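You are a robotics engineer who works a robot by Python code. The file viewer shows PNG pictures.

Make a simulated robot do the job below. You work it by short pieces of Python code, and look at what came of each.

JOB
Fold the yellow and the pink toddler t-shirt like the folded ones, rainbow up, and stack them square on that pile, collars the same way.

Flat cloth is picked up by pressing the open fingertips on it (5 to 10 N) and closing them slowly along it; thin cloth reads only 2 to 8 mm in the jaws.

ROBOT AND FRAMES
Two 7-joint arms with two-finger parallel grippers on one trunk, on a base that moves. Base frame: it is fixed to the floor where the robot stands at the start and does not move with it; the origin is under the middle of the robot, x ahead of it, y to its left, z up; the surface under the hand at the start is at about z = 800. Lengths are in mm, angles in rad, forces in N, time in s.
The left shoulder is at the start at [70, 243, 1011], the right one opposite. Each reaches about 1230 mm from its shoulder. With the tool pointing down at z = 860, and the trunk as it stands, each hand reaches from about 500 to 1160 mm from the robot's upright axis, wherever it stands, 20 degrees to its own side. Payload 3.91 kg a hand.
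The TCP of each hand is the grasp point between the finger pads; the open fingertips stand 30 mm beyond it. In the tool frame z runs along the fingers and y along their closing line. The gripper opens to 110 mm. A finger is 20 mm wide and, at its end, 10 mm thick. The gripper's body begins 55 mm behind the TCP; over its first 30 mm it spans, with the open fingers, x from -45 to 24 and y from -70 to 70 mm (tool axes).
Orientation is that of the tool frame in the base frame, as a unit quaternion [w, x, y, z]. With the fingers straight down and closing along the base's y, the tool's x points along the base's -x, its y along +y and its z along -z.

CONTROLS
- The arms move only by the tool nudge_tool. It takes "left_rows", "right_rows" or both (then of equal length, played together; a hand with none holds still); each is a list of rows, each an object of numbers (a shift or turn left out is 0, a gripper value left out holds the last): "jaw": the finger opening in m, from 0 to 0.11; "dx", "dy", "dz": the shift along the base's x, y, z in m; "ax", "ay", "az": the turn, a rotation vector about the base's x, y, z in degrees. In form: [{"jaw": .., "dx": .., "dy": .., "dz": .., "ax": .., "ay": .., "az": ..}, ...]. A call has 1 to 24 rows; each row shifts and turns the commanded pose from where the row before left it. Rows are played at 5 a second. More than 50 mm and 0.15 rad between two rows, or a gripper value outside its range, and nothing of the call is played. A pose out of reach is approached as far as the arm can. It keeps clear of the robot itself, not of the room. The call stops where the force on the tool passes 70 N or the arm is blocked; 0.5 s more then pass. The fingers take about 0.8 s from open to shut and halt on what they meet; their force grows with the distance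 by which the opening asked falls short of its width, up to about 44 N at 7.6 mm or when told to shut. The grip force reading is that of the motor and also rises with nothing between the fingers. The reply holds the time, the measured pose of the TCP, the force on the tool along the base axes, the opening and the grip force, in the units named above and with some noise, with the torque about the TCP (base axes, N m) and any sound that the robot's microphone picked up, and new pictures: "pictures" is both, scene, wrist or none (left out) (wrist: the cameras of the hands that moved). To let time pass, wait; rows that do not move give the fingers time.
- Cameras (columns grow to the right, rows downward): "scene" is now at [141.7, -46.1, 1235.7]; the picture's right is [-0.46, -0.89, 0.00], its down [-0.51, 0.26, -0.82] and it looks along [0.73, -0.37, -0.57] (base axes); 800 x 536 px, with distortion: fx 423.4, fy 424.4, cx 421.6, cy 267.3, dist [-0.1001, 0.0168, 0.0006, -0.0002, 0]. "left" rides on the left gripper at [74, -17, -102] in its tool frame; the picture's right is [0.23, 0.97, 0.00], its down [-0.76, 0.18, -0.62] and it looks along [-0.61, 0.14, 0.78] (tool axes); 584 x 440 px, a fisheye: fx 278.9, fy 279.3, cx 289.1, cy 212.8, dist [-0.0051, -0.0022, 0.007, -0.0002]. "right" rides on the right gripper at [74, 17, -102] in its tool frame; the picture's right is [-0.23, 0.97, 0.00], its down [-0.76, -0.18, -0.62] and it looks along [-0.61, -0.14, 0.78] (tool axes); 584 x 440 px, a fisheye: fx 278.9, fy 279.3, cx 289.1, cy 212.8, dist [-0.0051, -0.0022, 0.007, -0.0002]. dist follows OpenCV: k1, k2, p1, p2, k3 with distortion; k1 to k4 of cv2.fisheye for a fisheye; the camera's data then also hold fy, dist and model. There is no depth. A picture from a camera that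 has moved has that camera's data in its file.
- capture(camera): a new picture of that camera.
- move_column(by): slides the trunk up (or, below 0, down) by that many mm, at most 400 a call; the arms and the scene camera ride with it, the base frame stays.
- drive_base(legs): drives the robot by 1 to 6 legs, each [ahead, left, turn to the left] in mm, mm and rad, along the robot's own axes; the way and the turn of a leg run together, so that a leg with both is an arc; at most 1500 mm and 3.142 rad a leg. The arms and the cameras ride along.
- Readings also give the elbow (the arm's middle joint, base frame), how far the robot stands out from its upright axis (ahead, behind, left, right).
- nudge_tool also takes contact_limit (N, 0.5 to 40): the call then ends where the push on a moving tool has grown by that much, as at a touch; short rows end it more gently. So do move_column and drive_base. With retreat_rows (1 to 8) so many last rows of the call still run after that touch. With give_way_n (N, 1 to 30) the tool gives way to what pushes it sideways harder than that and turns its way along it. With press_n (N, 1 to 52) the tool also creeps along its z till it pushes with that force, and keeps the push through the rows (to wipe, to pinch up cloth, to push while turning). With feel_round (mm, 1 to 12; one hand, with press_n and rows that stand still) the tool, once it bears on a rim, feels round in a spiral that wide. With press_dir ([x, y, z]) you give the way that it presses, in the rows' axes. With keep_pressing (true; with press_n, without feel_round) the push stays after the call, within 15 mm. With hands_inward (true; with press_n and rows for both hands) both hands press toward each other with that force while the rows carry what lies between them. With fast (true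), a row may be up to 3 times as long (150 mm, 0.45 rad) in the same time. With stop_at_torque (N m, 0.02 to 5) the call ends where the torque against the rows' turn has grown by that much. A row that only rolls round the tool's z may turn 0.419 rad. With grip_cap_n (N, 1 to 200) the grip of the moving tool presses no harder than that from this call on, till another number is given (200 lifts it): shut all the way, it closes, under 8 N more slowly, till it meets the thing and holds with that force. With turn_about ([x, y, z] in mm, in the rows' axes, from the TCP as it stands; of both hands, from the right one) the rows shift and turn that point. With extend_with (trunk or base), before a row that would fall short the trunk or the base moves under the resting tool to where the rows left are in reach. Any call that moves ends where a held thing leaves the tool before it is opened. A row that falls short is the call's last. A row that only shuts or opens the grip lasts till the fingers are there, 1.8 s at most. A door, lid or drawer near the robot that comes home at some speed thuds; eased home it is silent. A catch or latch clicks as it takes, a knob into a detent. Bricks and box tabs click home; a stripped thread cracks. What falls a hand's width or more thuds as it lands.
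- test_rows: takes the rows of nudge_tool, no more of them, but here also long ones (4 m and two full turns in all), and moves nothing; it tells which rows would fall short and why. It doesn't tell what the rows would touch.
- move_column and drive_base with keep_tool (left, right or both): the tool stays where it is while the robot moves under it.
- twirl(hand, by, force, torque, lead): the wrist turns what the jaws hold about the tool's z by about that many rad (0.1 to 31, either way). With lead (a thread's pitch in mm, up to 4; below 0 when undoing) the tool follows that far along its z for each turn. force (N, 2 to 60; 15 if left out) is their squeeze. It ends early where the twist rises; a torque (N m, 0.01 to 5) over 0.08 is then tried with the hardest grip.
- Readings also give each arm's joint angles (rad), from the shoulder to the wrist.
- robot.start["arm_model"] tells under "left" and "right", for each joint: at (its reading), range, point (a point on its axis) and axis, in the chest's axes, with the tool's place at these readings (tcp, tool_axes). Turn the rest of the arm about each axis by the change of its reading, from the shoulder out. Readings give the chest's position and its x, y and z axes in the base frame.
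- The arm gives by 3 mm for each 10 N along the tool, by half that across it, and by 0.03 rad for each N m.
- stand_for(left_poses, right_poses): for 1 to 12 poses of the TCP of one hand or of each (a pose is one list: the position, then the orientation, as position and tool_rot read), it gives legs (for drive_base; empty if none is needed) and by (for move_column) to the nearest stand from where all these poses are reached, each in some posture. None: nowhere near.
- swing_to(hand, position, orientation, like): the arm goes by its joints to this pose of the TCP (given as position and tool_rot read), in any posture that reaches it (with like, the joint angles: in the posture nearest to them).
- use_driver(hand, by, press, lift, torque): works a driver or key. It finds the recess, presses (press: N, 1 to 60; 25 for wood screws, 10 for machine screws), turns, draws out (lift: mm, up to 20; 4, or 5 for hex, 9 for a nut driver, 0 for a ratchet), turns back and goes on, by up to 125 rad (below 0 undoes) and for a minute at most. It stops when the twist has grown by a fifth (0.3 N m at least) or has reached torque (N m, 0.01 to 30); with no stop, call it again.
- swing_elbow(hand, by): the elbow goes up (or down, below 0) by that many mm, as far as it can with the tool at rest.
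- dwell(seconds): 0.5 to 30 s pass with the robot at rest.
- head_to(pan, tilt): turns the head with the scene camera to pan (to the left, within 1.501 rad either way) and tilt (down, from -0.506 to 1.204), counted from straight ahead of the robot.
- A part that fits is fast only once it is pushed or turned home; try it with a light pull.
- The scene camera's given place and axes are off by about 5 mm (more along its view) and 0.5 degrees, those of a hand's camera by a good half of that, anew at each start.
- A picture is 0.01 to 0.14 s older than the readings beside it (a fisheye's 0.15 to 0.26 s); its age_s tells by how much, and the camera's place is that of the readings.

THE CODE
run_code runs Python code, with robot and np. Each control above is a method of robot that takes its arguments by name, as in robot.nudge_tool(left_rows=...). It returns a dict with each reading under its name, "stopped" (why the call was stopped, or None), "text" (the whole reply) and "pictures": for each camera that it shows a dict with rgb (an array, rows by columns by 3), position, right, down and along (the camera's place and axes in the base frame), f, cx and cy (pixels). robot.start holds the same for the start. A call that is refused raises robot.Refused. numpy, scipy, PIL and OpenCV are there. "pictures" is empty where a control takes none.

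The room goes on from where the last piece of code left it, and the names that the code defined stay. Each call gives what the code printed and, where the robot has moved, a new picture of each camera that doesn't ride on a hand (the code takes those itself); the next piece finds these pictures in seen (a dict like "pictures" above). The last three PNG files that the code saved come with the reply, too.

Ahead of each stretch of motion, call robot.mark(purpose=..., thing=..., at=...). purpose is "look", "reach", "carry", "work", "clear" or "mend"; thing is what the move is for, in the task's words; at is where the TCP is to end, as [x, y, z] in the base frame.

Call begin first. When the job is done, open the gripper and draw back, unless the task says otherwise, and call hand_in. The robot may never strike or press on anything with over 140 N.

Request:
begin()

```text
The code runs in /workdir/runs/start0.
clock: 0.0
left_position: [787.1, -25.8, 1093.9]
left_tool_rot: [0.0, -0.001, 1.0, 0.0]
left_force: [0.0, 0.0, 0.0]
left_wrist_torque: [0.0, 0.0, 0.0]
left_grip_width: 109.9
left_grasp_force: 0.1
left_joint angles: [1.983, 0.391, -1.62, 1.524, -1.199, 1.689, -1.995]
left_elbow: [542.0, 414.0, 1215.0]
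right_position: [572.9, -538.5, 1057.8]
right_tool_rot: [-0.001, 0.0, 1.0, 0.0]
right_force: [0.0, 0.0, 0.0]
right_wrist_torque: [0.0, 0.0, 0.0]
right_grip_width: 109.9
right_grasp_force: 0.1
right_joint angles: [2.686, 1.395, -2.297, 2.007, -1.262, 1.84, -2.555]
right_elbow: [146.0, -770.0, 1110.0]
trunk travel left (down, up): [-456.0, 484.0]
robot x, y, heading: [-1.2, 1.7, 0.002]
stands out: [840.0, 270.0, 490.0, 860.0]
chest position: [8.4, -3.7, 1010.2]
chest axes: [[1.0, 0.0002, -0.0083], [-0.0001, 1.0, 0.0037], [0.0083, -0.0037, 1.0]]
head pan, tilt: [-0.473, 0.599]
at 0 s; pictures: scene
```

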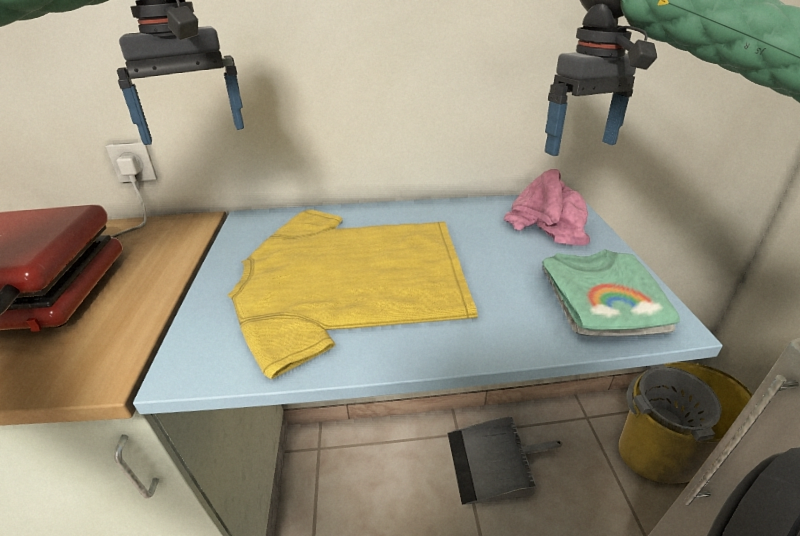

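```python
import cv2, json
from PIL import Image
print(robot.start.keys())
for k,v in robot.start.items():
    if k not in('pictures','text'): print(k, v)
p=robot.start['pictures']['scene']
print({k:v for k,v in p.items() if k!='rgb'})
def save(p,name,scale=1,crop=None):
    a=p['rgb'] if isinstance(p,dict) else p
    if crop: a=a[crop[1]:crop[3],crop[0]:crop[2]]
    if scale!=1: a=cv2.resize(a,None,fx=scale,fy=scale,interpolation=cv2.INTER_CUBIC)
    Image.fromarray(a).save(name)
L=robot.capture(camera='left'); R=robot.capture(camera='right')
print(L.keys())
save(p,'s.png',2)
save(L['pictures']['left'],'l.png',2); save(R['pictures']['right'],'r.png',2)
print({k:v for k,v in L['pictures']['left'].items() if k!='rgb'})
print({k:v for k,v in R['pictures']['right'].items() if k!='rgb'})
```

```text
dict_keys(['stopped', 'text', 'clock', 'left_position', 'left_tool_rot', 'left_force', 'left_wrist_torque', 'left_grip_width', 'left_grasp_force', 'left_joint angles', 'left_elbow', 'right_position', 'right_tool_rot', 'right_force', 'right_wrist_torque', 'right_grip_width', 'right_grasp_force', 'right_joint angles', 'right_elbow', 'trunk travel left (down, up)', 'robot x, y, heading', 'stands out', 'chest position', 'chest axes', 'head pan, tilt', 'pictures', 'arm_model'])
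stopped None
clock 0.0
left_position [787.1, -25.8, 1093.9]
left_tool_rot [0.0, -0.001, 1.0, 0.0]
left_force [0.0, 0.0, 0.0]
left_wrist_torque [0.0, 0.0, 0.0]
left_grip_width 109.9
left_grasp_force 0.1
left_joint angles [1.983, 0.391, -1.62, 1.524, -1.199, 1.689, -1.995]
left_elbow [542.0, 414.0, 1215.0]
right_position [572.9, -538.5, 1057.8]
right_tool_rot [-0.001, 0.0, 1.0, 0.0]
right_force [0.0, 0.0, 0.0]
right_wrist_torque [0.0, 0.0, 0.0]
right_grip_width 109.9
right_grasp_force 0.1
right_joint angles [2.686, 1.395, -2.297, 2.007, -1.262, 1.84, -2.555]
right_elbow [146.0, -770.0, 1110.0]
trunk travel left (down, up) [-456.0, 484.0]
robot x, y, heading [-1.2, 1.7, 0.002]
stands out [840.0, 270.0, 490.0, 860.0]
chest position [8.4, -3.7, 1010.2]
chest axes [[1.0, 0.0002, -0.0083], [-0.0001, 1.0, 0.0037], [0.0083, -0.0037, 1.0]]
head pan, tilt [-0.473, 0.599]
arm_model {'left': {'at': [1.98322, 0.39095, -1.62036, 1.5228, -1.19956, 1.68983, -1.99456], 'range': [[-1.15192, 2.96706], [-0.40143, 2.56563], [-2.56563, 2.56563], [0.03491, 2.51327], [-2.86234, 2.86234], [-2.00713, 2.00713], [-3.00197, 3.00197]], 'point': [[61.6, 159.6, 0.7], [61.6, 246.2, 0.4], [198.5, 308.2, 61.4], [531.7, 418.7, 208.0], [627.4, 290.2, 242.8], [765.8, -16.5, 287.4], [766.6, -16.9, 232.4]], 'axis': [[0.0, -1.0, 0.0037], [-0.4084, 0.0034, 0.9128], [-0.844, -0.3824, -0.3762], [0.3907, 0.0424, -0.9195], [-0.4076, 0.9036, -0.1315], [0.9109, 0.4125, 0.0115], [-0.0158, 0.0069, 0.9999]], 'slides': [False, False, False, False, False, False, False], 'tcp': [768.8, -17.9, 97.4], 'tool_axes': [[-0.9999, -0.0014, -0.0158], [-0.0013, 1.0, -0.0069], [0.0158, -0.0069, -0.9999]]}, 'right': {'at': [2.68659, 1.39434, -2.29616, 2.0073, -1.26257, 1.83923, -2.55499], 'range': [[-1.15192, 2.96706], [-0.40143, 2.56563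], [-2.56563, 2.56563], [0.03491, 2.51327], [-2.86234, 2.86234], [-2.00713, 2.00713], [-3.00197, 3.00197]], 'point': [[61.6, -152.2, 1.8], [61.6, -238.8, 2.1], [73.9, -398.4, 28.4], [136.6, -766.0, 103.7], [281.1, -711.3, 158.7], [552.2, -529.3, 251.6], [553.0, -529.7, 196.6]], 'axis': [[0.0, -1.0, 0.0037], [0.9018, -0.0016, -0.4321], [0.0758, -0.9839, 0.1619], [-0.3927, 0.1198, 0.9118], [0.7985, 0.5362, 0.2734], [-0.5539, 0.8325, -0.0151], [0.0156, -0.0078, -0.9998]], 'slides': [False, False, False, False, False, False, False], 'tcp': [555.1, -530.8, 61.6], 'tool_axes': [[-0.9999, -0.0005, -0.0156], [-0.0004, 1.0, -0.0078], [0.0156, -0.0078, -0.9998]]}}
{'position': array([ 141.7,  -46.1, 1235.7]), 'right': array([-4.551e-01, -8.904e-01,  5.000e-04]), 'down': array([-0.5082,  0.2593, -0.8213]), 'along': array([ 0.7312, -0.374 , -0.5705]), 'f': 423.4, 'cx': 421.6, 'cy': 267.3, 'fy': 424.4, 'dist': array([-0.1001,  0.0168,  0.0006, -0.0002,  0.    ]), 'model': 'radial', 'age_s': 0.116}
dict_keys(['stopped', 'text', 'taken', 'pictures'])
{'position': array([ 713.7,  -43.2, 1196.4]), 'right': array([-2.288e-01,  9.735e-01,  2.000e-04]), 'down': array([0.7611, 0.1788, 0.6235]), 'along': array([ 0.6069,  0.1427, -0.7819]), 'f': 278.9, 'cx': 289.1, 'cy': 212.8, 'fy': 279.3, 'dist': array([-0.0051, -0.0022,  0.007 , -0.0002]), 'model': 'fisheye', 'age_s': 0.227}
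{'position': array([ 500.5, -522. , 1160.4]), 'right': array([ 2.266e-01,  9.740e-01, -7.000e-04]), 'down': array([ 0.7617, -0.1767,  0.6234]), 'along': array([ 0.6071, -0.1417, -0.7819]), 'f': 278.9, 'cx': 289.1, 'cy': 212.8, 'fy': 279.3, 'dist': array([-0.0051, -0.0022,  0.007 , -0.0002]), 'model': 'fisheye', 'age_s': 0.202}
at 0 s; pictures: s.png, l.png, r.png
```

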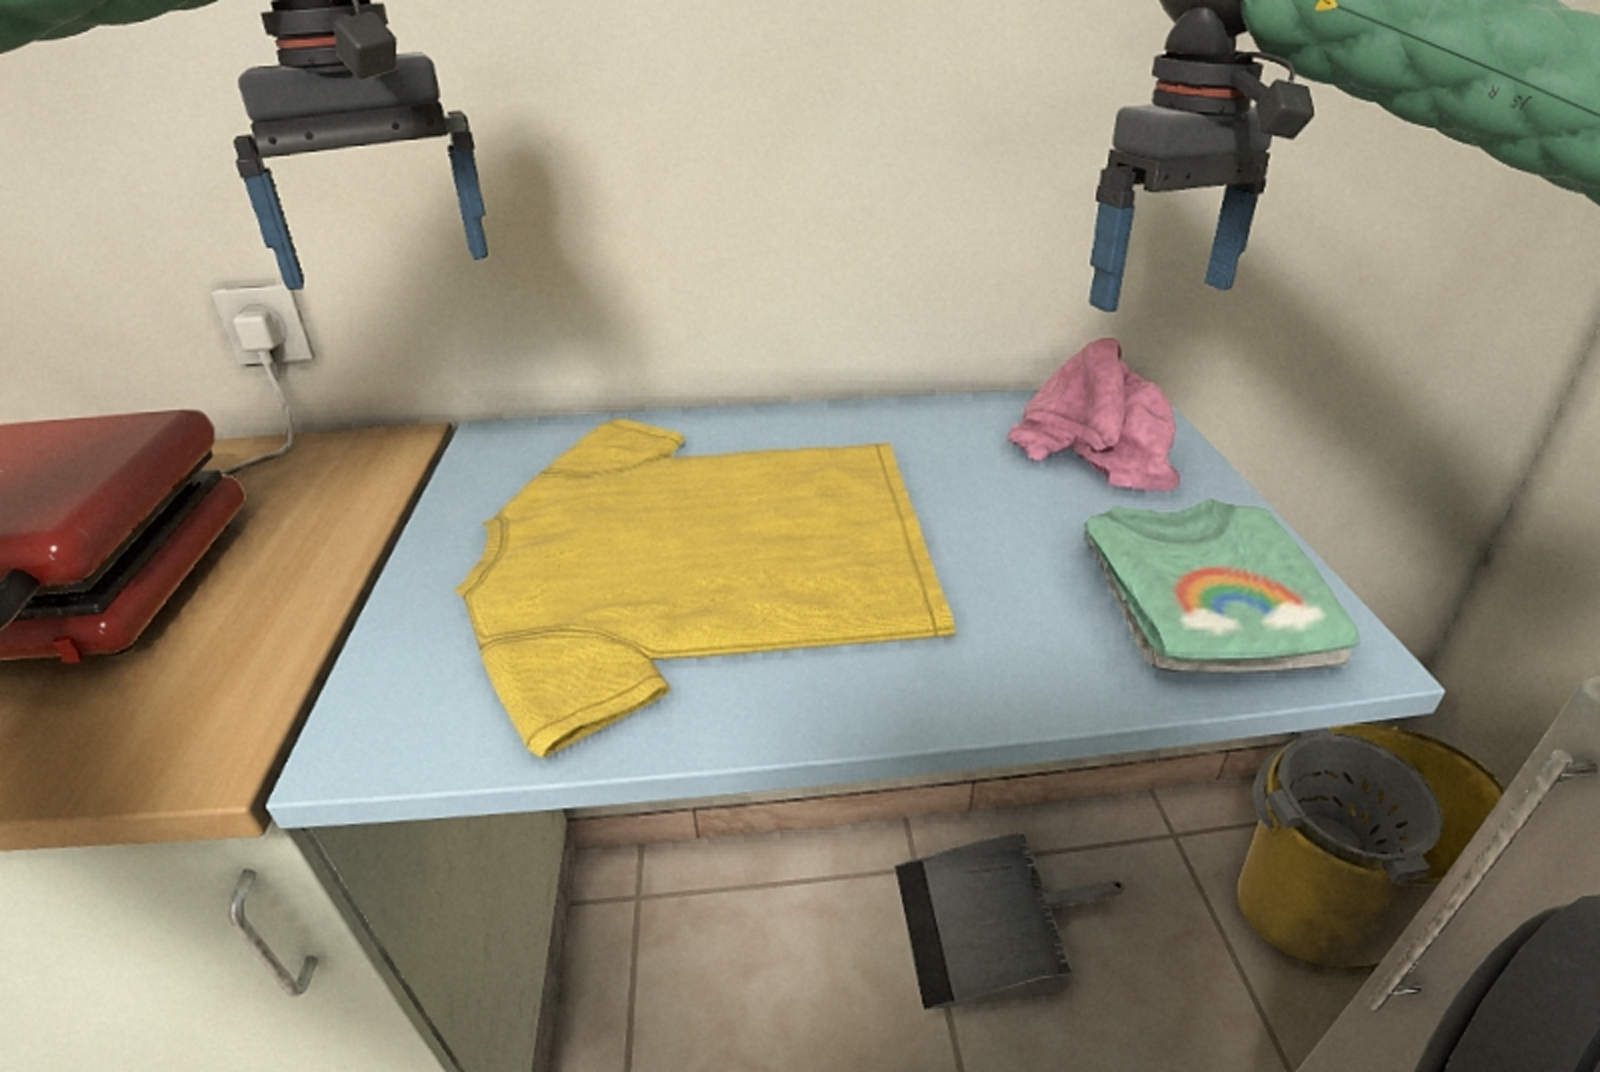

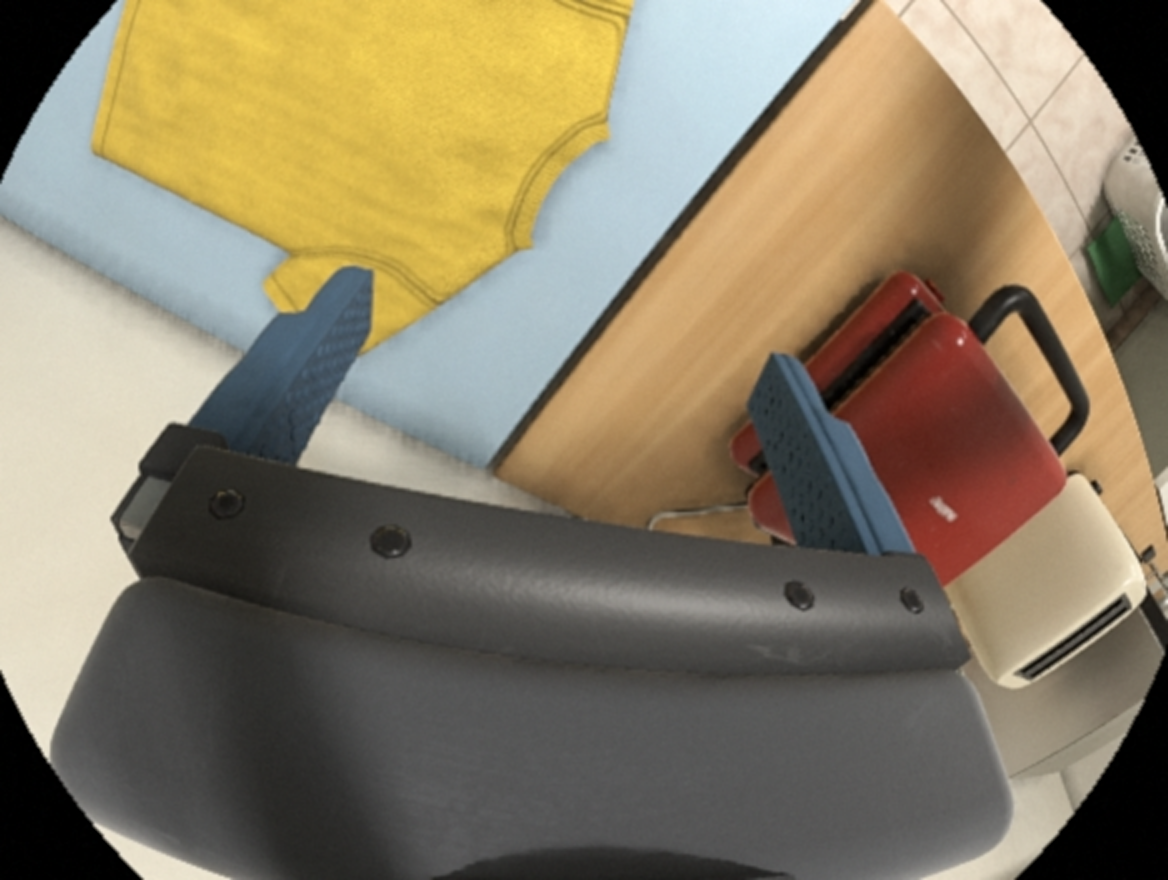

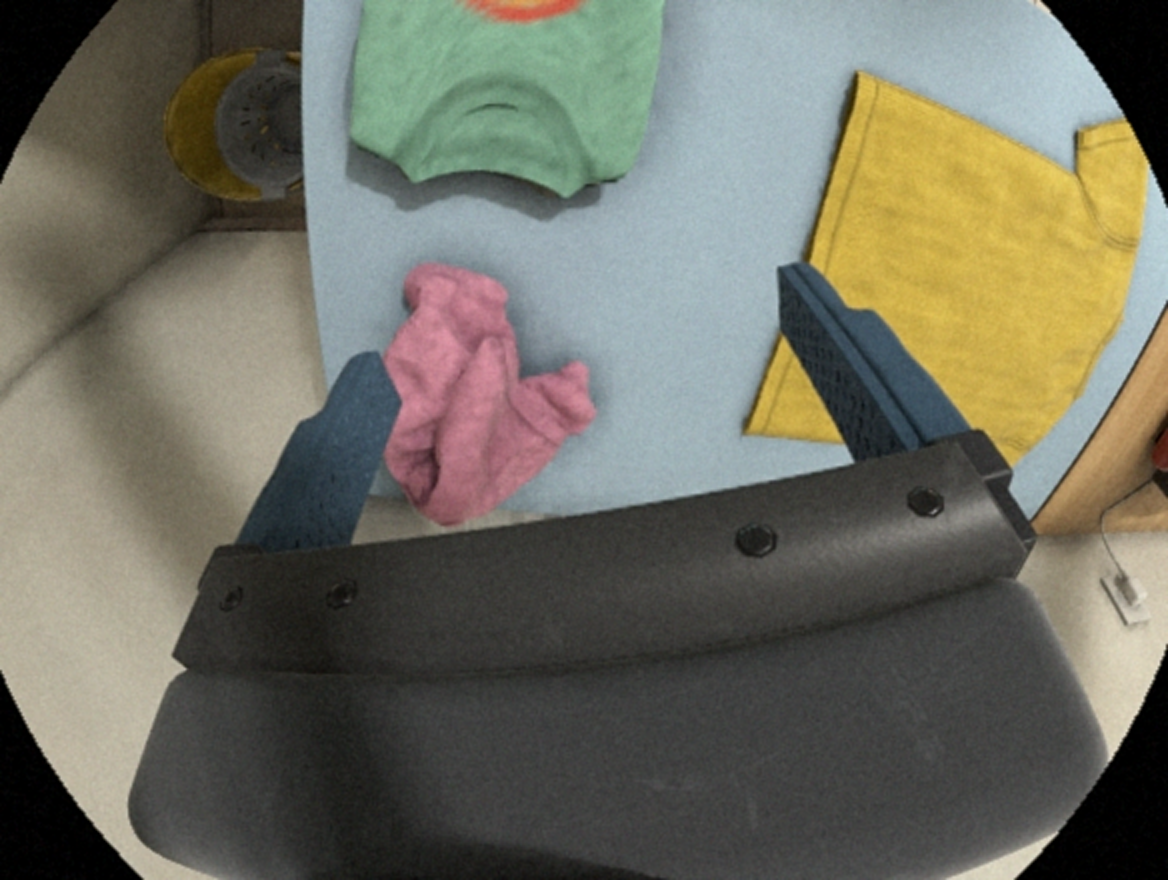

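```python
def Rm(p): return np.array([p['right'],p['down'],p['along']],float)
def K(p): return np.array([[p['f'],0,p['cx']],[0,p.get('fy',p['f']),p['cy']],[0,0,1.]])
def proj(p,P):
    P=np.asarray(P,float); sh=P.shape[:-1]; Q=(P.reshape(-1,3)-p['position'])@Rm(p).T
    d=p['dist']
    if p['model']=='fisheye':
        r=np.hypot(Q[:,0],Q[:,1])+1e-9; th=np.arctan2(r,Q[:,2])
        td=th*(1+d[0]*th**2+d[1]*th**4+d[2]*th**6+d[3]*th**8)
        x=td*Q[:,0]/r; y=td*Q[:,1]/r
    else:
        z=np.maximum(Q[:,2],1e-3); a=Q[:,0]/z; b=Q[:,1]/z; r2=a*a+b*b
        k=1+d[0]*r2+d[1]*r2**2+d[4]*r2**3
        x=a*k+2*d[2]*a*b+d[3]*(r2+2*a*a); y=b*k+d[2]*(r2+2*b*b)+2*d[3]*a*b
    return np.stack([p['f']*x+p['cx'],p['fy']*y+p['cy']],-1).reshape(*sh,2)
def ray(p,uv):
    uv=np.array(uv,float).reshape(1,1,2)
    if p['model']=='fisheye':
        x=(uv[0,0,0]-p['cx'])/p['f']; y=(uv[0,0,1]-p['cy'])/p['fy']; td=np.hypot(x,y)+1e-9; th=td; d=p['dist']
        for i in range(30): th=td/(1+d[0]*th**2+d[1]*th**4+d[2]*th**6+d[3]*th**8)
        v=np.array([np.sin(th)*x/td,np.sin(th)*y/td,np.cos(th)])
    else:
        n=cv2.undistortPointsIter(uv,K(p),p['dist'],None,None,(3,50,1e-9))[0,0]; v=np.array([n[0],n[1],1.])
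    v=Rm(p).T@v; return v/np.linalg.norm(v)
def hit(p,uv,z):
    v=ray(p,uv); o=p['position']; return o+v*(z-o[2])/v[2]
def tri(obs):
    A=np.zeros((3,3)); b=np.zeros(3)
    for p,uv in obs:
        v=ray(p,uv); M=np.eye(3)-np.outer(v,v); A+=M; b+=M@p['position']
    X=np.linalg.solve(A,b)
    return X.round(1),[np.round(proj(p,X)-np.array(uv),1).tolist() for p,uv in obs]
S0=robot.start['pictures']['scene']; L0=L['pictures']['left']; R0=R['pictures']['right']
h=lambda u,v:((u-.5)/2,(v-.5)/2)
print('hem far',tri([(S0,h(890,444)),(L0,h(93,150)),(R0,h(745,433))]))
print('hem near',tri([(S0,h(955,634)),(R0,h(859,71))]))
print('collar far',tri([(S0,h(484,522)),(L0,h(532,248))]))
print('collar near',tri([(S0,h(457,590)),(L0,h(608,139))]))
print('table far left',tri([(S0,h(457,423)),(L0,h(488,467))]))
print('green collar',tri([(S0,h(1212,499)),(R0,h(415,183))]))
print('green collar',tri([(S0,h(1112,507)),(R0,h(567,197))]))
print('green sh',tri([(S0,h(1267,507)),(R0,h(352,140))]))
print('pink top',tri([(S0,h(1108,339)),(R0,h(450,524))]))
for n,uv in dict(fl=(457,423),nl=(268,806),nr=(1445,690),fr=(1165,392)).items(): print(n,hit(S0,h(*uv),800).round())
```

```text
hem far (array([ 816.4, -449.1,  806.4]), [[1.3, 0.4], [0.5, 0.3], [1.1, 0.7]])
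hem near (array([ 536. , -344.9,  804.4]), [[0.8, 0.5], [0.8, 0.9]])
collar far (array([861.4, -42.2, 806.9]), [[0.8, -0.2], [1.0, 0.2]])
collar near (array([770. ,  -7.6, 804.1]), [[1.1, -0.2], [1.3, 0.3]])
table far left (array([1083.1,  -42.5,  808.5]), [[1.3, -0.3], [1.4, 0.2]])
green collar (array([ 552.8, -632.3,  835.5]), [[1.5, 0.2], [1.8, 1.1]])
green collar (array([ 588.6, -546.9,  829.8]), [[2.0, 0.8], [2.4, 2.0]])
green sh (array([ 513.6, -657.5,  842.6]), [[1.6, 0.0], [2.0, 1.0]])
pink top (array([ 764.6, -677.6,  903.5]), [[-0.3, -0.3], [-0.4, -0.5]])
fl [1102.  -40.  800.]
nl [597. 136. 800.]
nr [ 316. -640.  800.]
fr [ 794. -820.  800.]
at 0 s; pictures: none, as the robot has not moved
```

```python
nl=hit(S0,h(268,806),802); nr=hit(S0,h(1445,690),802); fl=hit(S0,h(457,423),802)
print(nl,nr,fl, np.degrees(np.arctan2(*(nl-nr)[:2]*[1,1])), np.degrees(np.arctan2((fl-nl)[1],(fl-nl)[0])))
TH=np.radians(-19.7)
# table frame: u away from robot, v to the left ; same origin as base
EU=np.array([np.cos(TH),np.sin(TH),0]); EV=np.array([-np.sin(TH),np.cos(TH),0]); EZ=np.array([0,0,1.])
def B(u,v,z): return u*EU+v*EV+z*EZ
def T(P): P=np.asarray(P,float); return np.array([P@EU,P@EV,P[2]])
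print(T(nl),T(nr),T(fl))
def top(p,name=None,z=804,ur=(470,1110),vr=(-560,400),s=1.5,grid=50,pts=None):
    us=np.arange(ur[1],ur[0],-1/s); vs=np.arange(vr[1],vr[0],-1/s)
    V,U=np.meshgrid(vs,us); P=U[...,None]*EU+V[...,None]*EV+z*EZ
    uv=proj(p,P).astype(np.float32)
    im=cv2.remap(p['rgb'],uv[...,0],uv[...,1],cv2.INTER_CUBIC)
    raw=im.copy()
    if grid:
        ov=im.copy()
        for u in range(int(np.ceil(ur[0]/grid))*grid,ur[1],grid):
            y=int(round((ur[1]-u)*s)); cv2.line(ov,(0,y),(im.shape[1],y),(0,0,0),1)
        for v in range(int(np.ceil(vr[0]/grid))*grid,vr[1],grid):
            x=int(round((vr[1]-v)*s)); cv2.line(ov,(x,0),(x,im.shape[0]),(0,0,0),1)
        im=cv2.addWeighted(im,.75,ov,.25,0)
        for u in range(int(np.ceil(ur[0]/grid))*grid,ur[1],grid):
            y=int(round((ur[1]-u)*s)); cv2.putText(im,str(u),(2,y-2),0,.45,(255,0,0),1,cv2.LINE_AA)
        for v in range(int(np.ceil(vr[0]/grid))*grid,vr[1],grid):
            x=int(round((vr[1]-v)*s)); cv2.putText(im,str(v),(x+2,12),0,.45,(0,0,255),1,cv2.LINE_AA)
    for q in (pts or []):
        cv2.drawMarker(im,(int(round((vr[1]-q[1])*s)),int(round((ur[1]-q[0])*s))),(255,0,0),cv2.MARKER_CROSS,12,1)
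    if name: Image.fromarray(im).save(name)
    return raw
top(S0,'t.png'); top(S0,'t2.png',z=833,ur=(490,800),vr=(-540,-220),s=3.5,grid=20)
save(S0,'c.png',6,(520,230,700,350))
```

```text
[595.38995725 135.22399108 802.        ] [ 315.36613001 -637.23470185  802.        ] [1097.17307746  -39.55087825  802.        ] 19.92607569230191 -19.203614975764296
[514.95874121 328.01253605 802.        ] [ 511.71671873 -493.62927483  802.        ] [1046.28854851  332.61585519  802.        ]
at 0 s; pictures: t.png, t2.png, c.png
```

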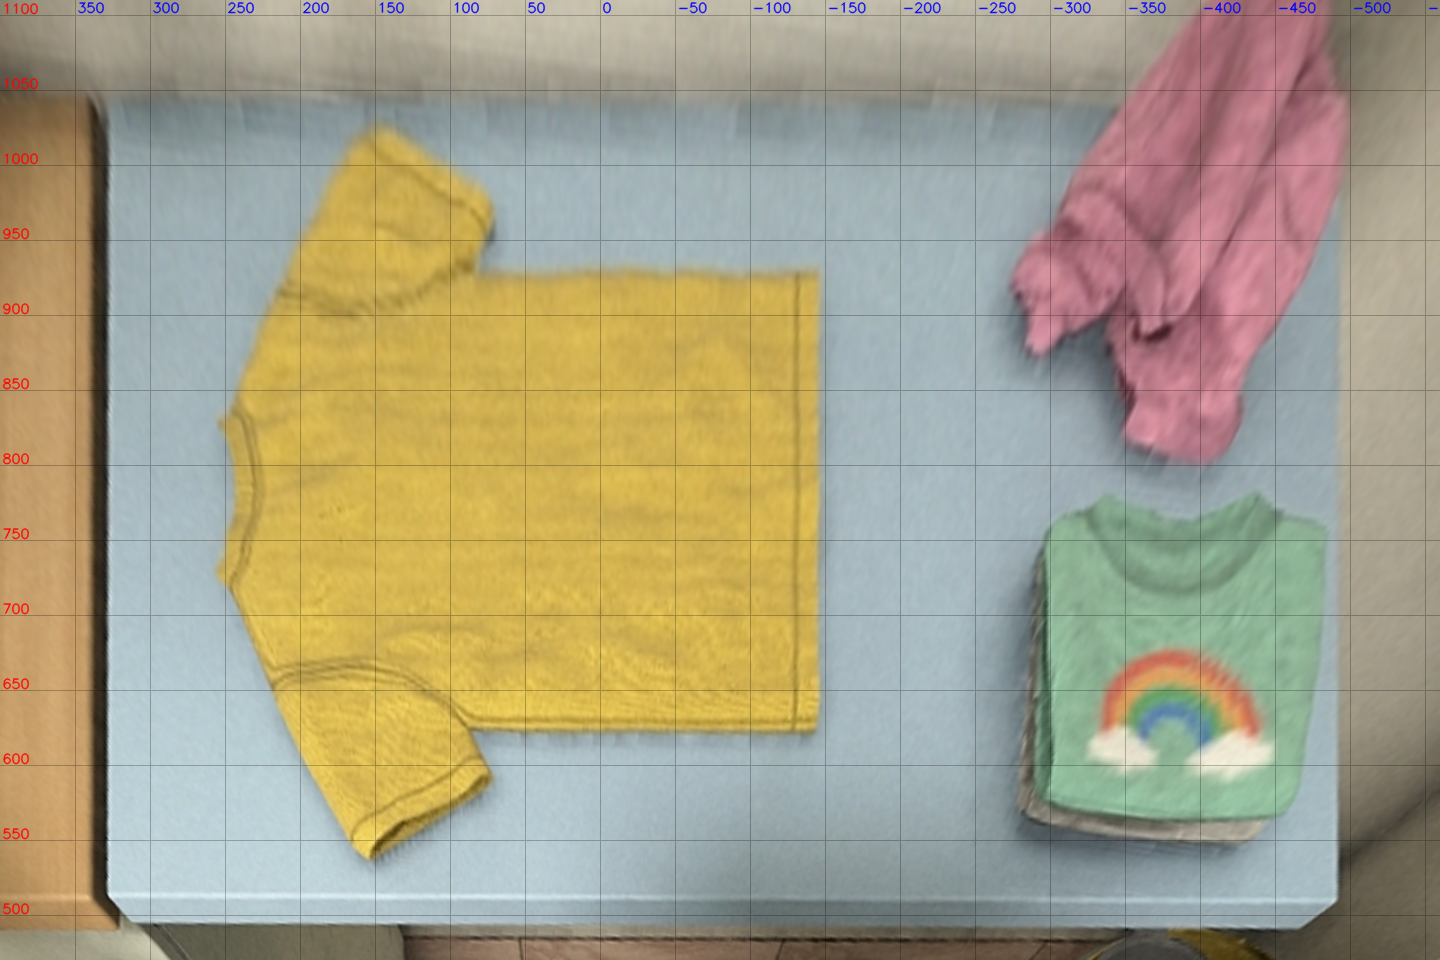

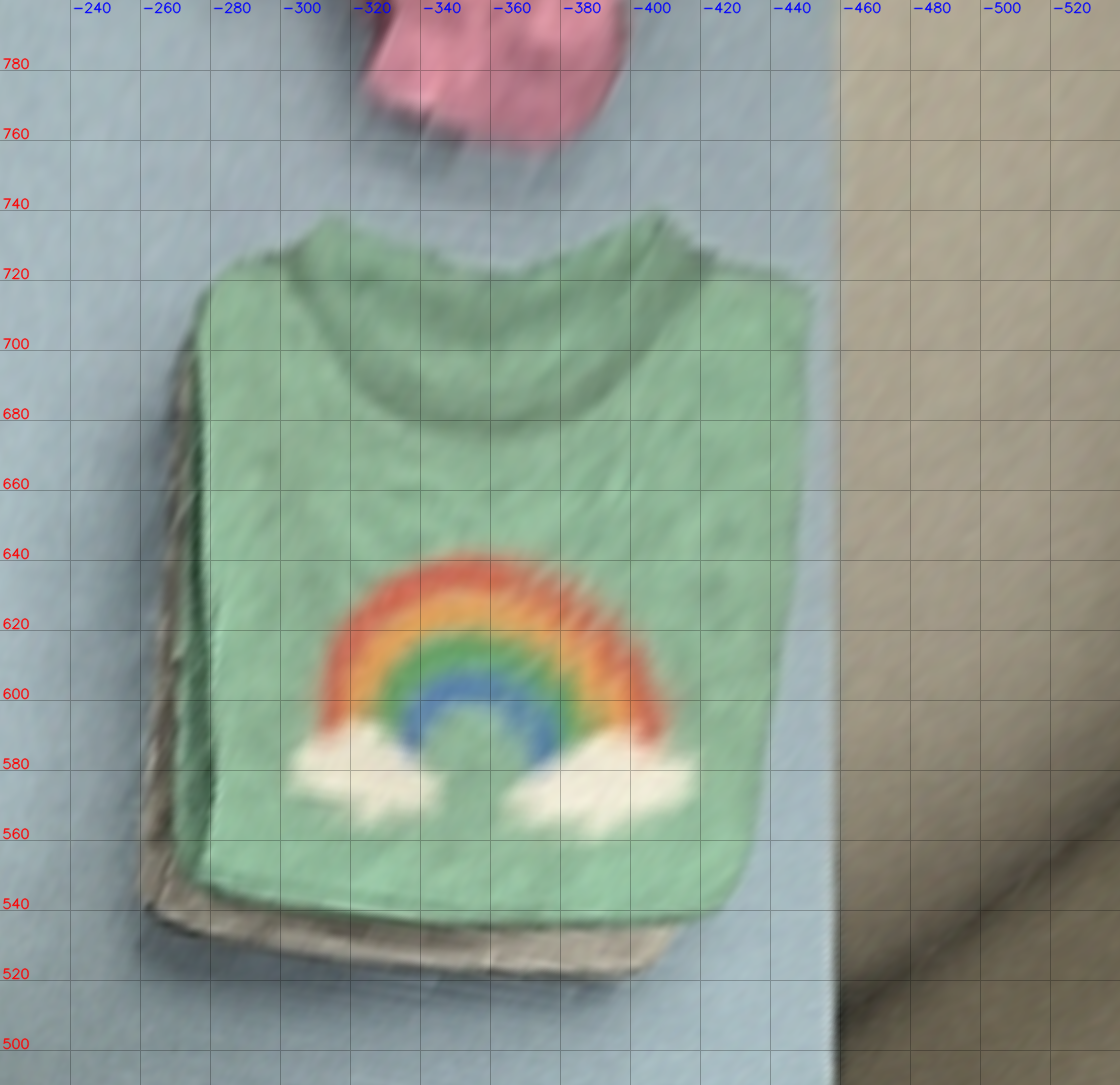

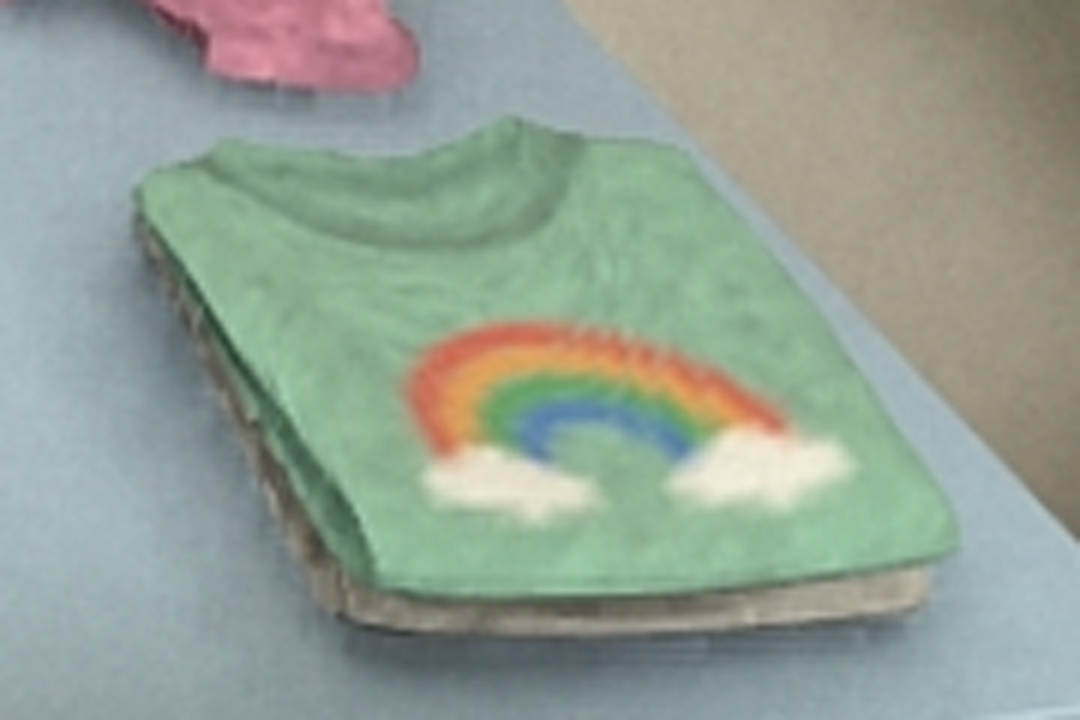

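```python
robot.mark(purpose='look',thing='room for the right arm beside the pile',at=[572.9,-538.5,1057.8])
r=robot.head_to(pan=-1.15,tilt=0.55)
print(r['text'])
S1=r['pictures']['scene']; save(S1,'s.png',2)
save(R0,'c.png',8,(520,240,584,330)); save(S0,'c2.png',8,(95,130,175,195))
```

```text
clock: 1.4
left_position: [787.3, -25.8, 1093.9]
left_tool_rot: [-0.001, -0.001, 1.0, 0.001]
left_force: [-0.1, -0.1, 0.1]
left_wrist_torque: [0.01, -0.02, 0.0]
left_grip_width: 109.9
left_grasp_force: 0.1
left_joint angles: [1.983, 0.391, -1.62, 1.522, -1.199, 1.691, -1.995]
left_elbow: [542.0, 414.0, 1215.0]
right_position: [572.4, -538.7, 1057.9]
right_tool_rot: [-0.001, 0.0, 1.0, 0.0]
right_force: [0.2, 0.1, 0.0]
right_wrist_torque: [-0.01, 0.02, 0.0]
right_grip_width: 109.9
right_grasp_force: 0.0
right_joint angles: [2.688, 1.395, -2.295, 2.007, -1.262, 1.841, -2.555]
right_elbow: [146.0, -770.0, 1109.0]
trunk travel left (down, up): [-456.0, 484.0]
robot x, y, heading: [-1.2, 1.7, 0.002]
stands out: [840.0, 270.0, 490.0, 860.0]
chest position: [8.4, -3.7, 1010.2]
chest axes: [[1.0, 0.0002, -0.0083], [-0.0001, 1.0, 0.0037], [0.0083, -0.0037, 1.0]]
head pan, tilt: [-1.148, 0.548]
at 1 s; pictures: scene, s.png, c.png, c2.png
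```

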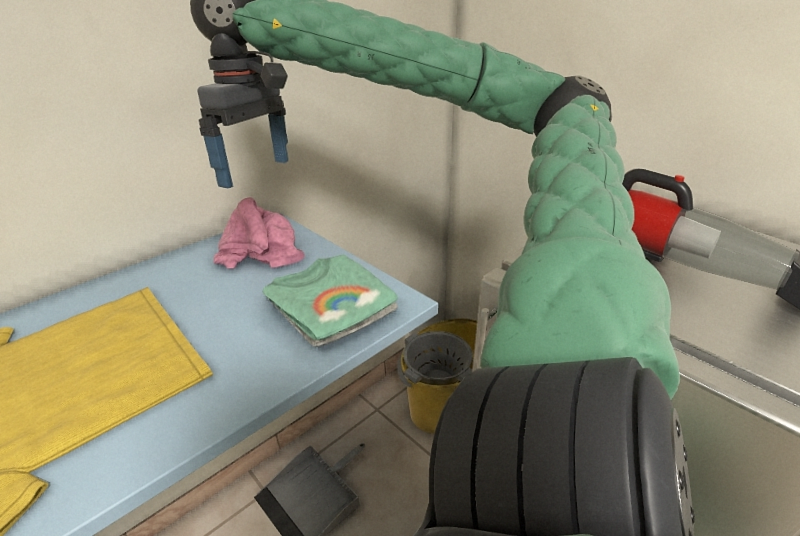

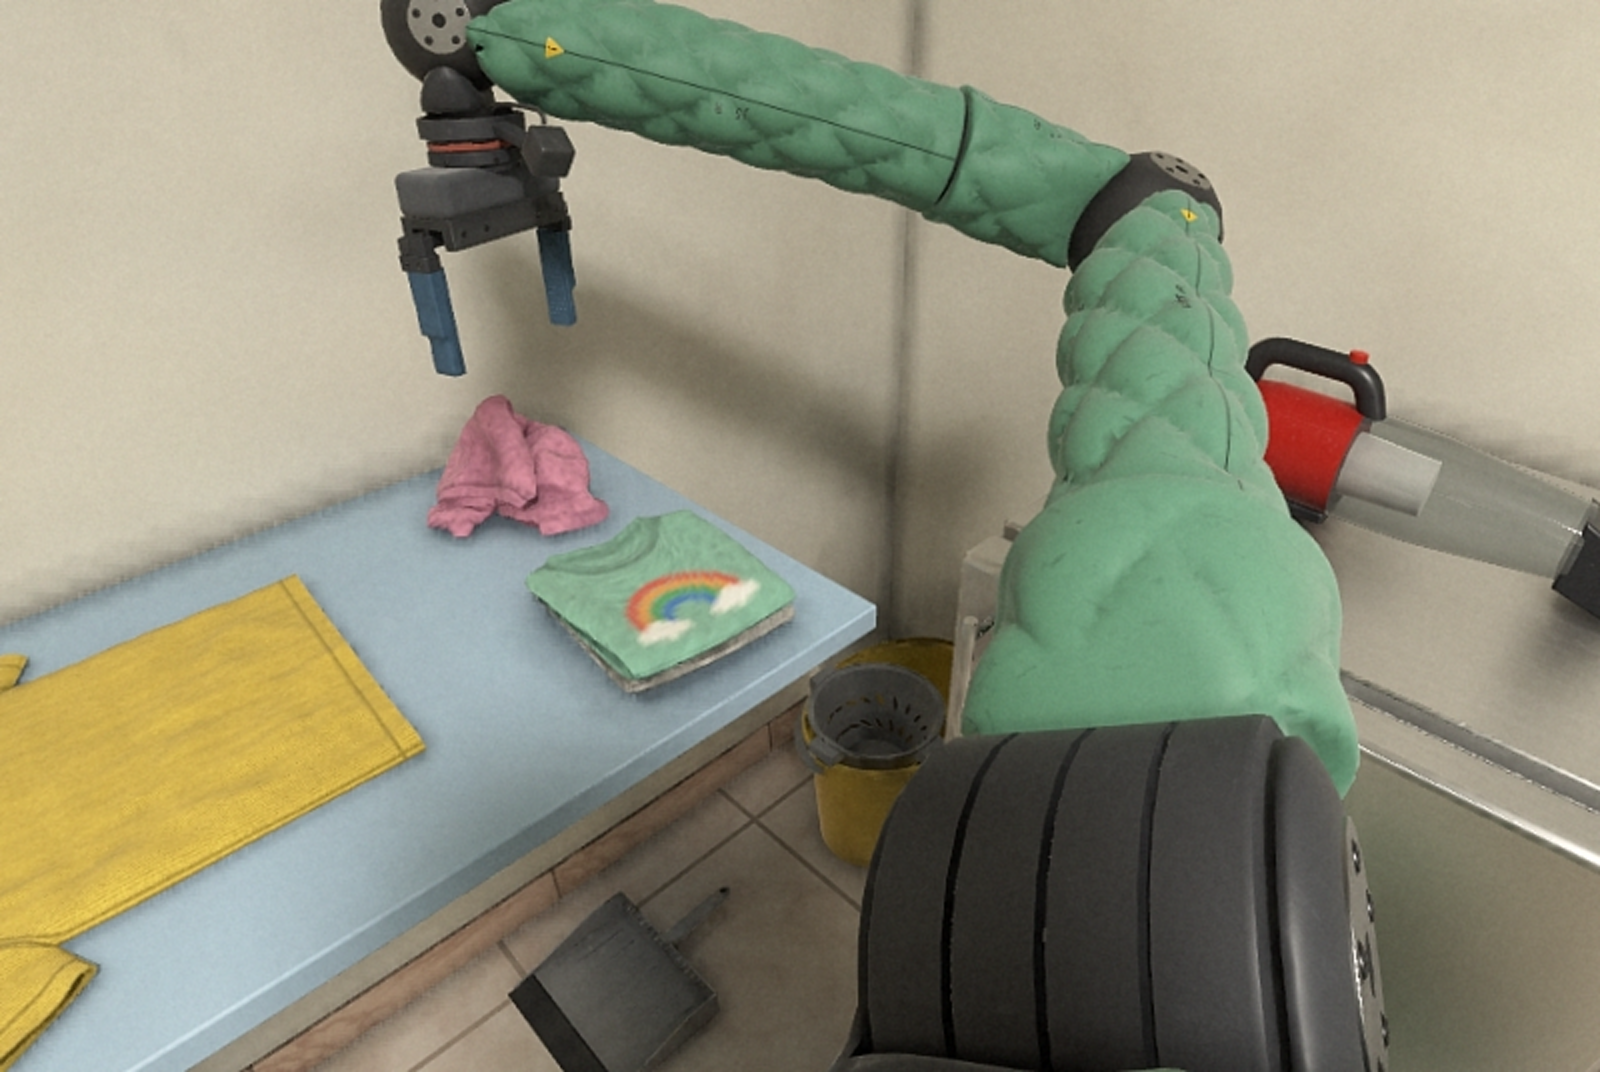

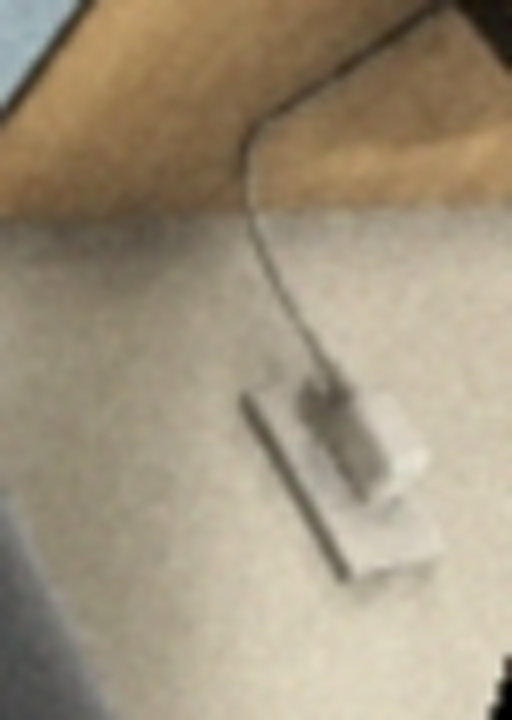

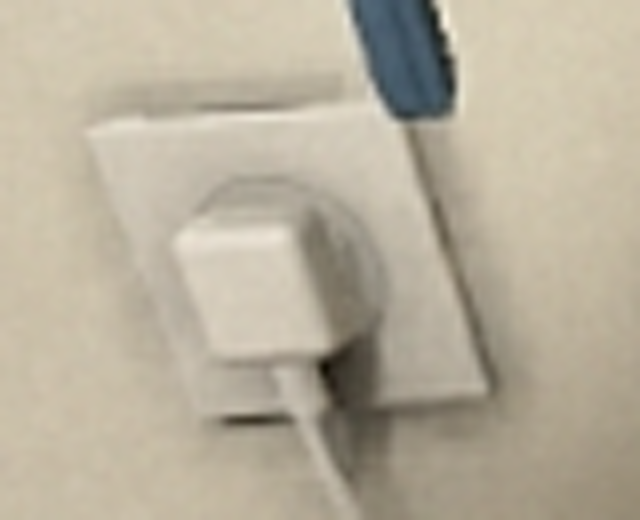

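```python
def cp(o,s,x,y): return (o[0]+(x+.5)/s-.5,o[1]+(y+.5)/s-.5)
for a,b in [((490,392),(243,397)),((88,132),(445,557))]:
    X,e=tri([(S0,cp((95,130),8,*a)),(R0,cp((520,240),8,*b))]); print('socket',T(X),e)
for z in (800,850,900):
    print(z,'counter corner',T(hit(S1,h(968,552),z)).round(),T(hit(S1,h(1600,835),z)).round(),'vac',T(hit(S1,h(1320,518),z)).round(),T(hit(S1,h(1555,585),z)).round())
print('room corner',T(hit(S1,h(888,630),0)))
X,e=tri([(S1,h(968,552)),(S0,h(1593,678))]);print(T(X),e)
for n,uv in dict(a=(0,215),b=(330,398),c=(488,467)).items(): print('L wall',T(hit(L0,h(*uv),802)).round())
for n,uv in dict(a=(380,497),b=(500,510),c=(1030,530)).items(): print('R wall',T(hit(R0,h(*uv),802)).round())

from scipy.spatial.transform import Rotation as Ro, Slerp
from scipy.interpolate import CubicSpline, PchipInterpolator
RT=Ro.from_rotvec([0,0,TH]); RD=Ro.from_matrix(np.diag([-1.,1,-1]))
def ori(yaw,tu=0,tv=0):
    # yaw in the table frame; tu,tv: fingers point toward +u / +v by so many degrees
    return RT*Ro.from_rotvec(np.radians([tv,-tu,0]))*Ro.from_rotvec([0,0,np.radians(yaw)])*RD
def q2R(q): return Ro.from_quat([q[1],q[2],q[3],q[0]])
def R2q(Rr): q=Rr.as_quat(); return [q[3],q[0],q[1],q[2]]
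state=dict(robot.start)
def upd(r):
    for k,v in r.items():
        if k not in ('pictures',): state[k]=v
    return r
upd(r)
def tip(hand):
    return T(np.array(state[hand+'_position'])+q2R(state[hand+'_tool_rot']).apply([0,0,30]))
def show(r=None):
    if r is not None: print('stopped:',r['stopped'], '| sound' if 'sound' in r['text'] else '')
    for hd in ('left','right'):
        print(hd,'tip',tip(hd).round(1),'F',T(state[hd+'_force']).round(1),'w',state[hd+'_grip_width'],'g',state[hd+'_grasp_force'],'elbow',T(state[hd+'_elbow']).round(),'j',np.round(state[hd+'_joint angles'],2))
    print('t',state['clock'],'chest',state['chest position'])
# a key is [u,v,z of the fingertips, yaw, tu, tv, jaw mm]
cur={'left':np.array([*tip('left'),-np.degrees(TH),0,0,110.]),'right':np.array([*tip('right'),-np.degrees(TH),0,0,110.])}
def pose(k):
    Rr=ori(*k[3:6]); return B(*k[:3])-Rr.apply([0,0,30]),Rr
def dense(keys,m=400):
    keys=np.array(keys,float); n=len(keys)
    if n==2: return keys[0]+(keys[1]-keys[0])*np.linspace(0,1,m)[:,None]
    return PchipInterpolator(np.arange(n),keys)(np.linspace(0,n-1,m))
def plan(left=None,right=None,step=35,ang=7.5,n=None,ease=True):
    D={hd:dense([cur[hd]]+[list(k) for k in ks]) for hd,ks in (('left',left),('right',right)) if ks is not None}
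    c=np.zeros(399)
    for hd,d in D.items():
        ps=[pose(k) for k in d]; P=np.array([p[0] for p in ps]); Rs=Ro.concatenate([p[1] for p in ps])
        c=np.maximum(c,np.maximum(np.linalg.norm(np.diff(P,axis=0),axis=1)/step,np.degrees((Rs[1:]*Rs[:-1].inv()).magnitude())/ang))
    s=np.r_[0,np.cumsum(c+1e-6)]; N=n or max(1,int(np.ceil(s[-1])))
    if ease and N>=4:
        w=np.r_[.5,np.ones(N-1),.5]
    else: w=np.ones(N)
    t=np.interp(np.cumsum(w)/w.sum()*s[-1],s,np.arange(400))
    return {hd:np.array([np.interp(t,np.arange(400),d[:,j]) for j in range(7)]).T for hd,d in D.items()}
def rows_of(hd,ks,start=None):
    P,Rr=pose(cur[hd] if start is None else start); rows=[]
    for k in ks:
        P2,R2=pose(k); d=(P2-P)/1000; a=np.degrees((R2*Rr.inv()).as_rotvec())
        rows.append(dict(dx=float(d[0]),dy=float(d[1]),dz=float(d[2]),ax=float(a[0]),ay=float(a[1]),az=float(a[2]),jaw=float(np.clip(k[6]/1000,0,.11)))); P,Rr=P2,R2
    return rows
def test(pl):
    N=len(next(iter(pl.values()))); idx=np.unique(np.linspace(0,N-1,min(N,24)).round().astype(int))
    r=robot.test_rows(**{hd+'_rows':rows_of(hd,ks[idx]) for hd,ks in pl.items()}); print(N,'rows;',r['text']); return r
pl=plan(left=[[620,110,960,100,0,0,60],[572,118,830,124,0,0,45]],right=[[650,-170,950,-70,0,0,60],[635,-122,830,-90,0,0,45]])
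print(cur); test(pl)
```

```text
socket [1056.5821892   474.22497557  886.6       ] [[0.4, 0.9], [0.2, 0.6]]
socket [1056.38145618  556.36491535  969.2       ] [[0.0, 0.1], [-0.0, 0.1]]
800 counter corner [ 506. -625.  800.] [ -14. -646.  800.] vac [ 276. -943.  800.] [  55. -983.  800.]
850 counter corner [ 463. -560.  850.] [   1. -578.  850.] vac [ 258. -842.  850.] [  63. -878.  850.]
900 counter corner [ 419. -495.  900.] [  17. -511.  900.] vac [ 241. -741.  900.] [  70. -772.  900.]
room corner [ 1134.8259813  -1264.26541294     0.        ]
[ 481.73159817 -588.66479199  828.1       ] [[-0.0, 0.0], [-0.0, -0.1]]
L wall [1043. -293.  802.]
L wall [1048.  158.  802.]
L wall [1041.  324.  802.]
R wall [1040. -471.  802.]
R wall [1041. -353.  802.]
R wall [1039.  336.  802.]
{'left': array([ 749.84006762,  241.1413426 , 1063.90012   ,   19.7       ,
          0.        ,    0.        ,  110.        ]), 'right': array([ 720.43446739, -314.23708226, 1027.90006   ,   19.7       ,
          0.        ,    0.        ,  110.        ])}
18 rows; every row is in reach
at 1 s; pictures: scene
```

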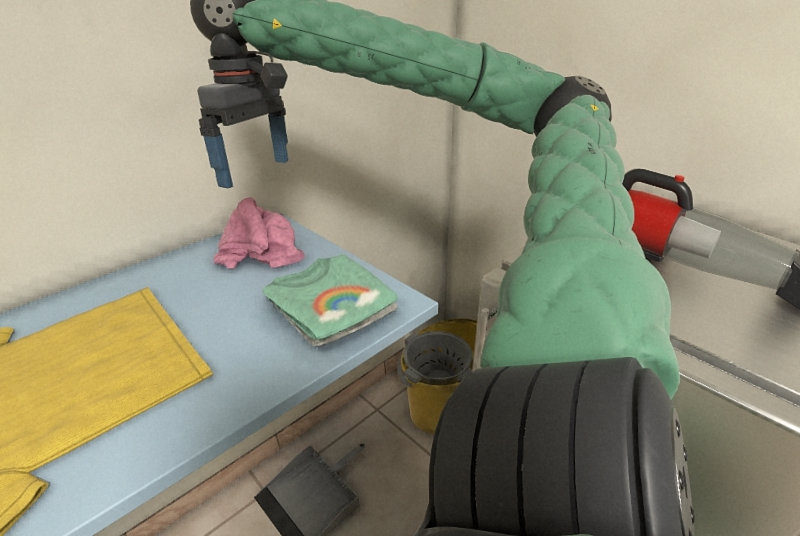

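```python
pics={}
def go(pl,pictures=None,**kw):
    N=len(next(iter(pl.values()))); r=None
    nch=int(np.ceil(N/24)); cuts=np.linspace(0,N,nch+1).round().astype(int)
    for a,b in zip(cuts[:-1],cuts[1:]):
        args={hd+'_rows':rows_of(hd,ks[a:b]) for hd,ks in pl.items()}
        if pictures and b==N: args['pictures']=pictures
        r=upd(robot.nudge_tool(**args,**kw))
        for hd,ks in pl.items(): cur[hd]=np.array(ks[b-1],float)
        if r['stopped']: print('STOP',r['text']); break
    pics.update(r['pictures']); return r
def mk(purpose,thing,k): robot.mark(purpose=purpose,thing=thing,at=[float(x) for x in pose(k)[0].round(0)])
def cap(c):
    pics[c]=robot.capture(camera=c)['pictures'][c]; return pics[c]
robot.mark(purpose='look',thing='yellow t-shirt',at=[572.9,-538.5,1057.8])
r=upd(robot.head_to(pan=-0.42,tilt=0.62)); S2=r['pictures']['scene']
kl=[577,133,850,124,0,0,32]; kr=[644,-128,850,-90,0,0,32]
mk('reach','near sleeve and hem corner of the yellow t-shirt',kl)
r=go(plan(left=[[620,150,940,95,0,0,50],kl],right=[[655,-170,930,-60,0,0,50],kr])); show(r)
print(r['text'])
cap('left');cap('right')
a=top(pics['left'],'a.png',ur=(500,720),vr=(30,270),s=4,grid=20,pts=[tip('left')])
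a=top(pics['right'],'b.png',ur=(560,780),vr=(-220,20),s=4,grid=20,pts=[tip('right')])
Image.fromarray(np.hstack([pics['left']['rgb'],pics['right']['rgb']])).save('w.png')
```

```text
stopped: None 
left tip [575.2 133.8 851.6] F [ 0.  -0.1  0.1] w 32.9 g 0.0 elbow [ 366.  564. 1237.] j [ 2.05  0.37 -1.93  2.07 -1.25  1.22  0.24]
right tip [ 643.  -126.9  851.8] F [-0.1  0.3  0. ] w 32.9 g 0.0 elbow [ 494. -605. 1131.] j [ 2.22  1.2  -2.15  2.29 -1.39  1.45 -0.22]
t 7.3 chest [8.2, -3.0, 1011.1]
clock: 7.3
left_position: [586.7, -67.9, 881.6]
left_tool_rot: [0.0, 0.79, -0.614, 0.0]
left_force: [0.0, -0.1, 0.1]
left_wrist_torque: [0.01, 0.0, 0.01]
left_grip_width: 32.9
left_grasp_force: 0.0
left_joint angles: [2.047, 0.374, -1.932, 2.066, -1.255, 1.22, 0.236]
left_elbow: [535.0, 408.0, 1237.0]
right_position: [562.7, -336.3, 881.8]
right_tool_rot: [-0.001, 0.817, 0.577, -0.001]
right_force: [0.0, 0.3, 0.0]
right_wrist_torque: [-0.04, 0.01, 0.0]
right_grip_width: 32.9
right_grasp_force: 0.0
right_joint angles: [2.217, 1.201, -2.15, 2.293, -1.389, 1.45, -0.216]
right_elbow: [261.0, -736.0, 1131.0]
left joints allow a turn about the tool's z of: [3.316, -3.491]
right joints allow a turn about the tool's z of: [3.142, -2.793]
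trunk travel left (down, up): [-456.0, 484.0]
robot x, y, heading: [-1.2, 1.7, 0.002]
stands out: [650.0, 270.0, 490.0, 830.0]
chest position: [8.2, -3.0, 1011.1]
chest axes: [[1.0, 0.0002, -0.0081], [-0.0001, 1.0, 0.0029], [0.0081, -0.0029, 1.0]]
head pan, tilt: [-0.421, 0.62]
at 7 s; pictures: scene, a.png, b.png, w.png
```

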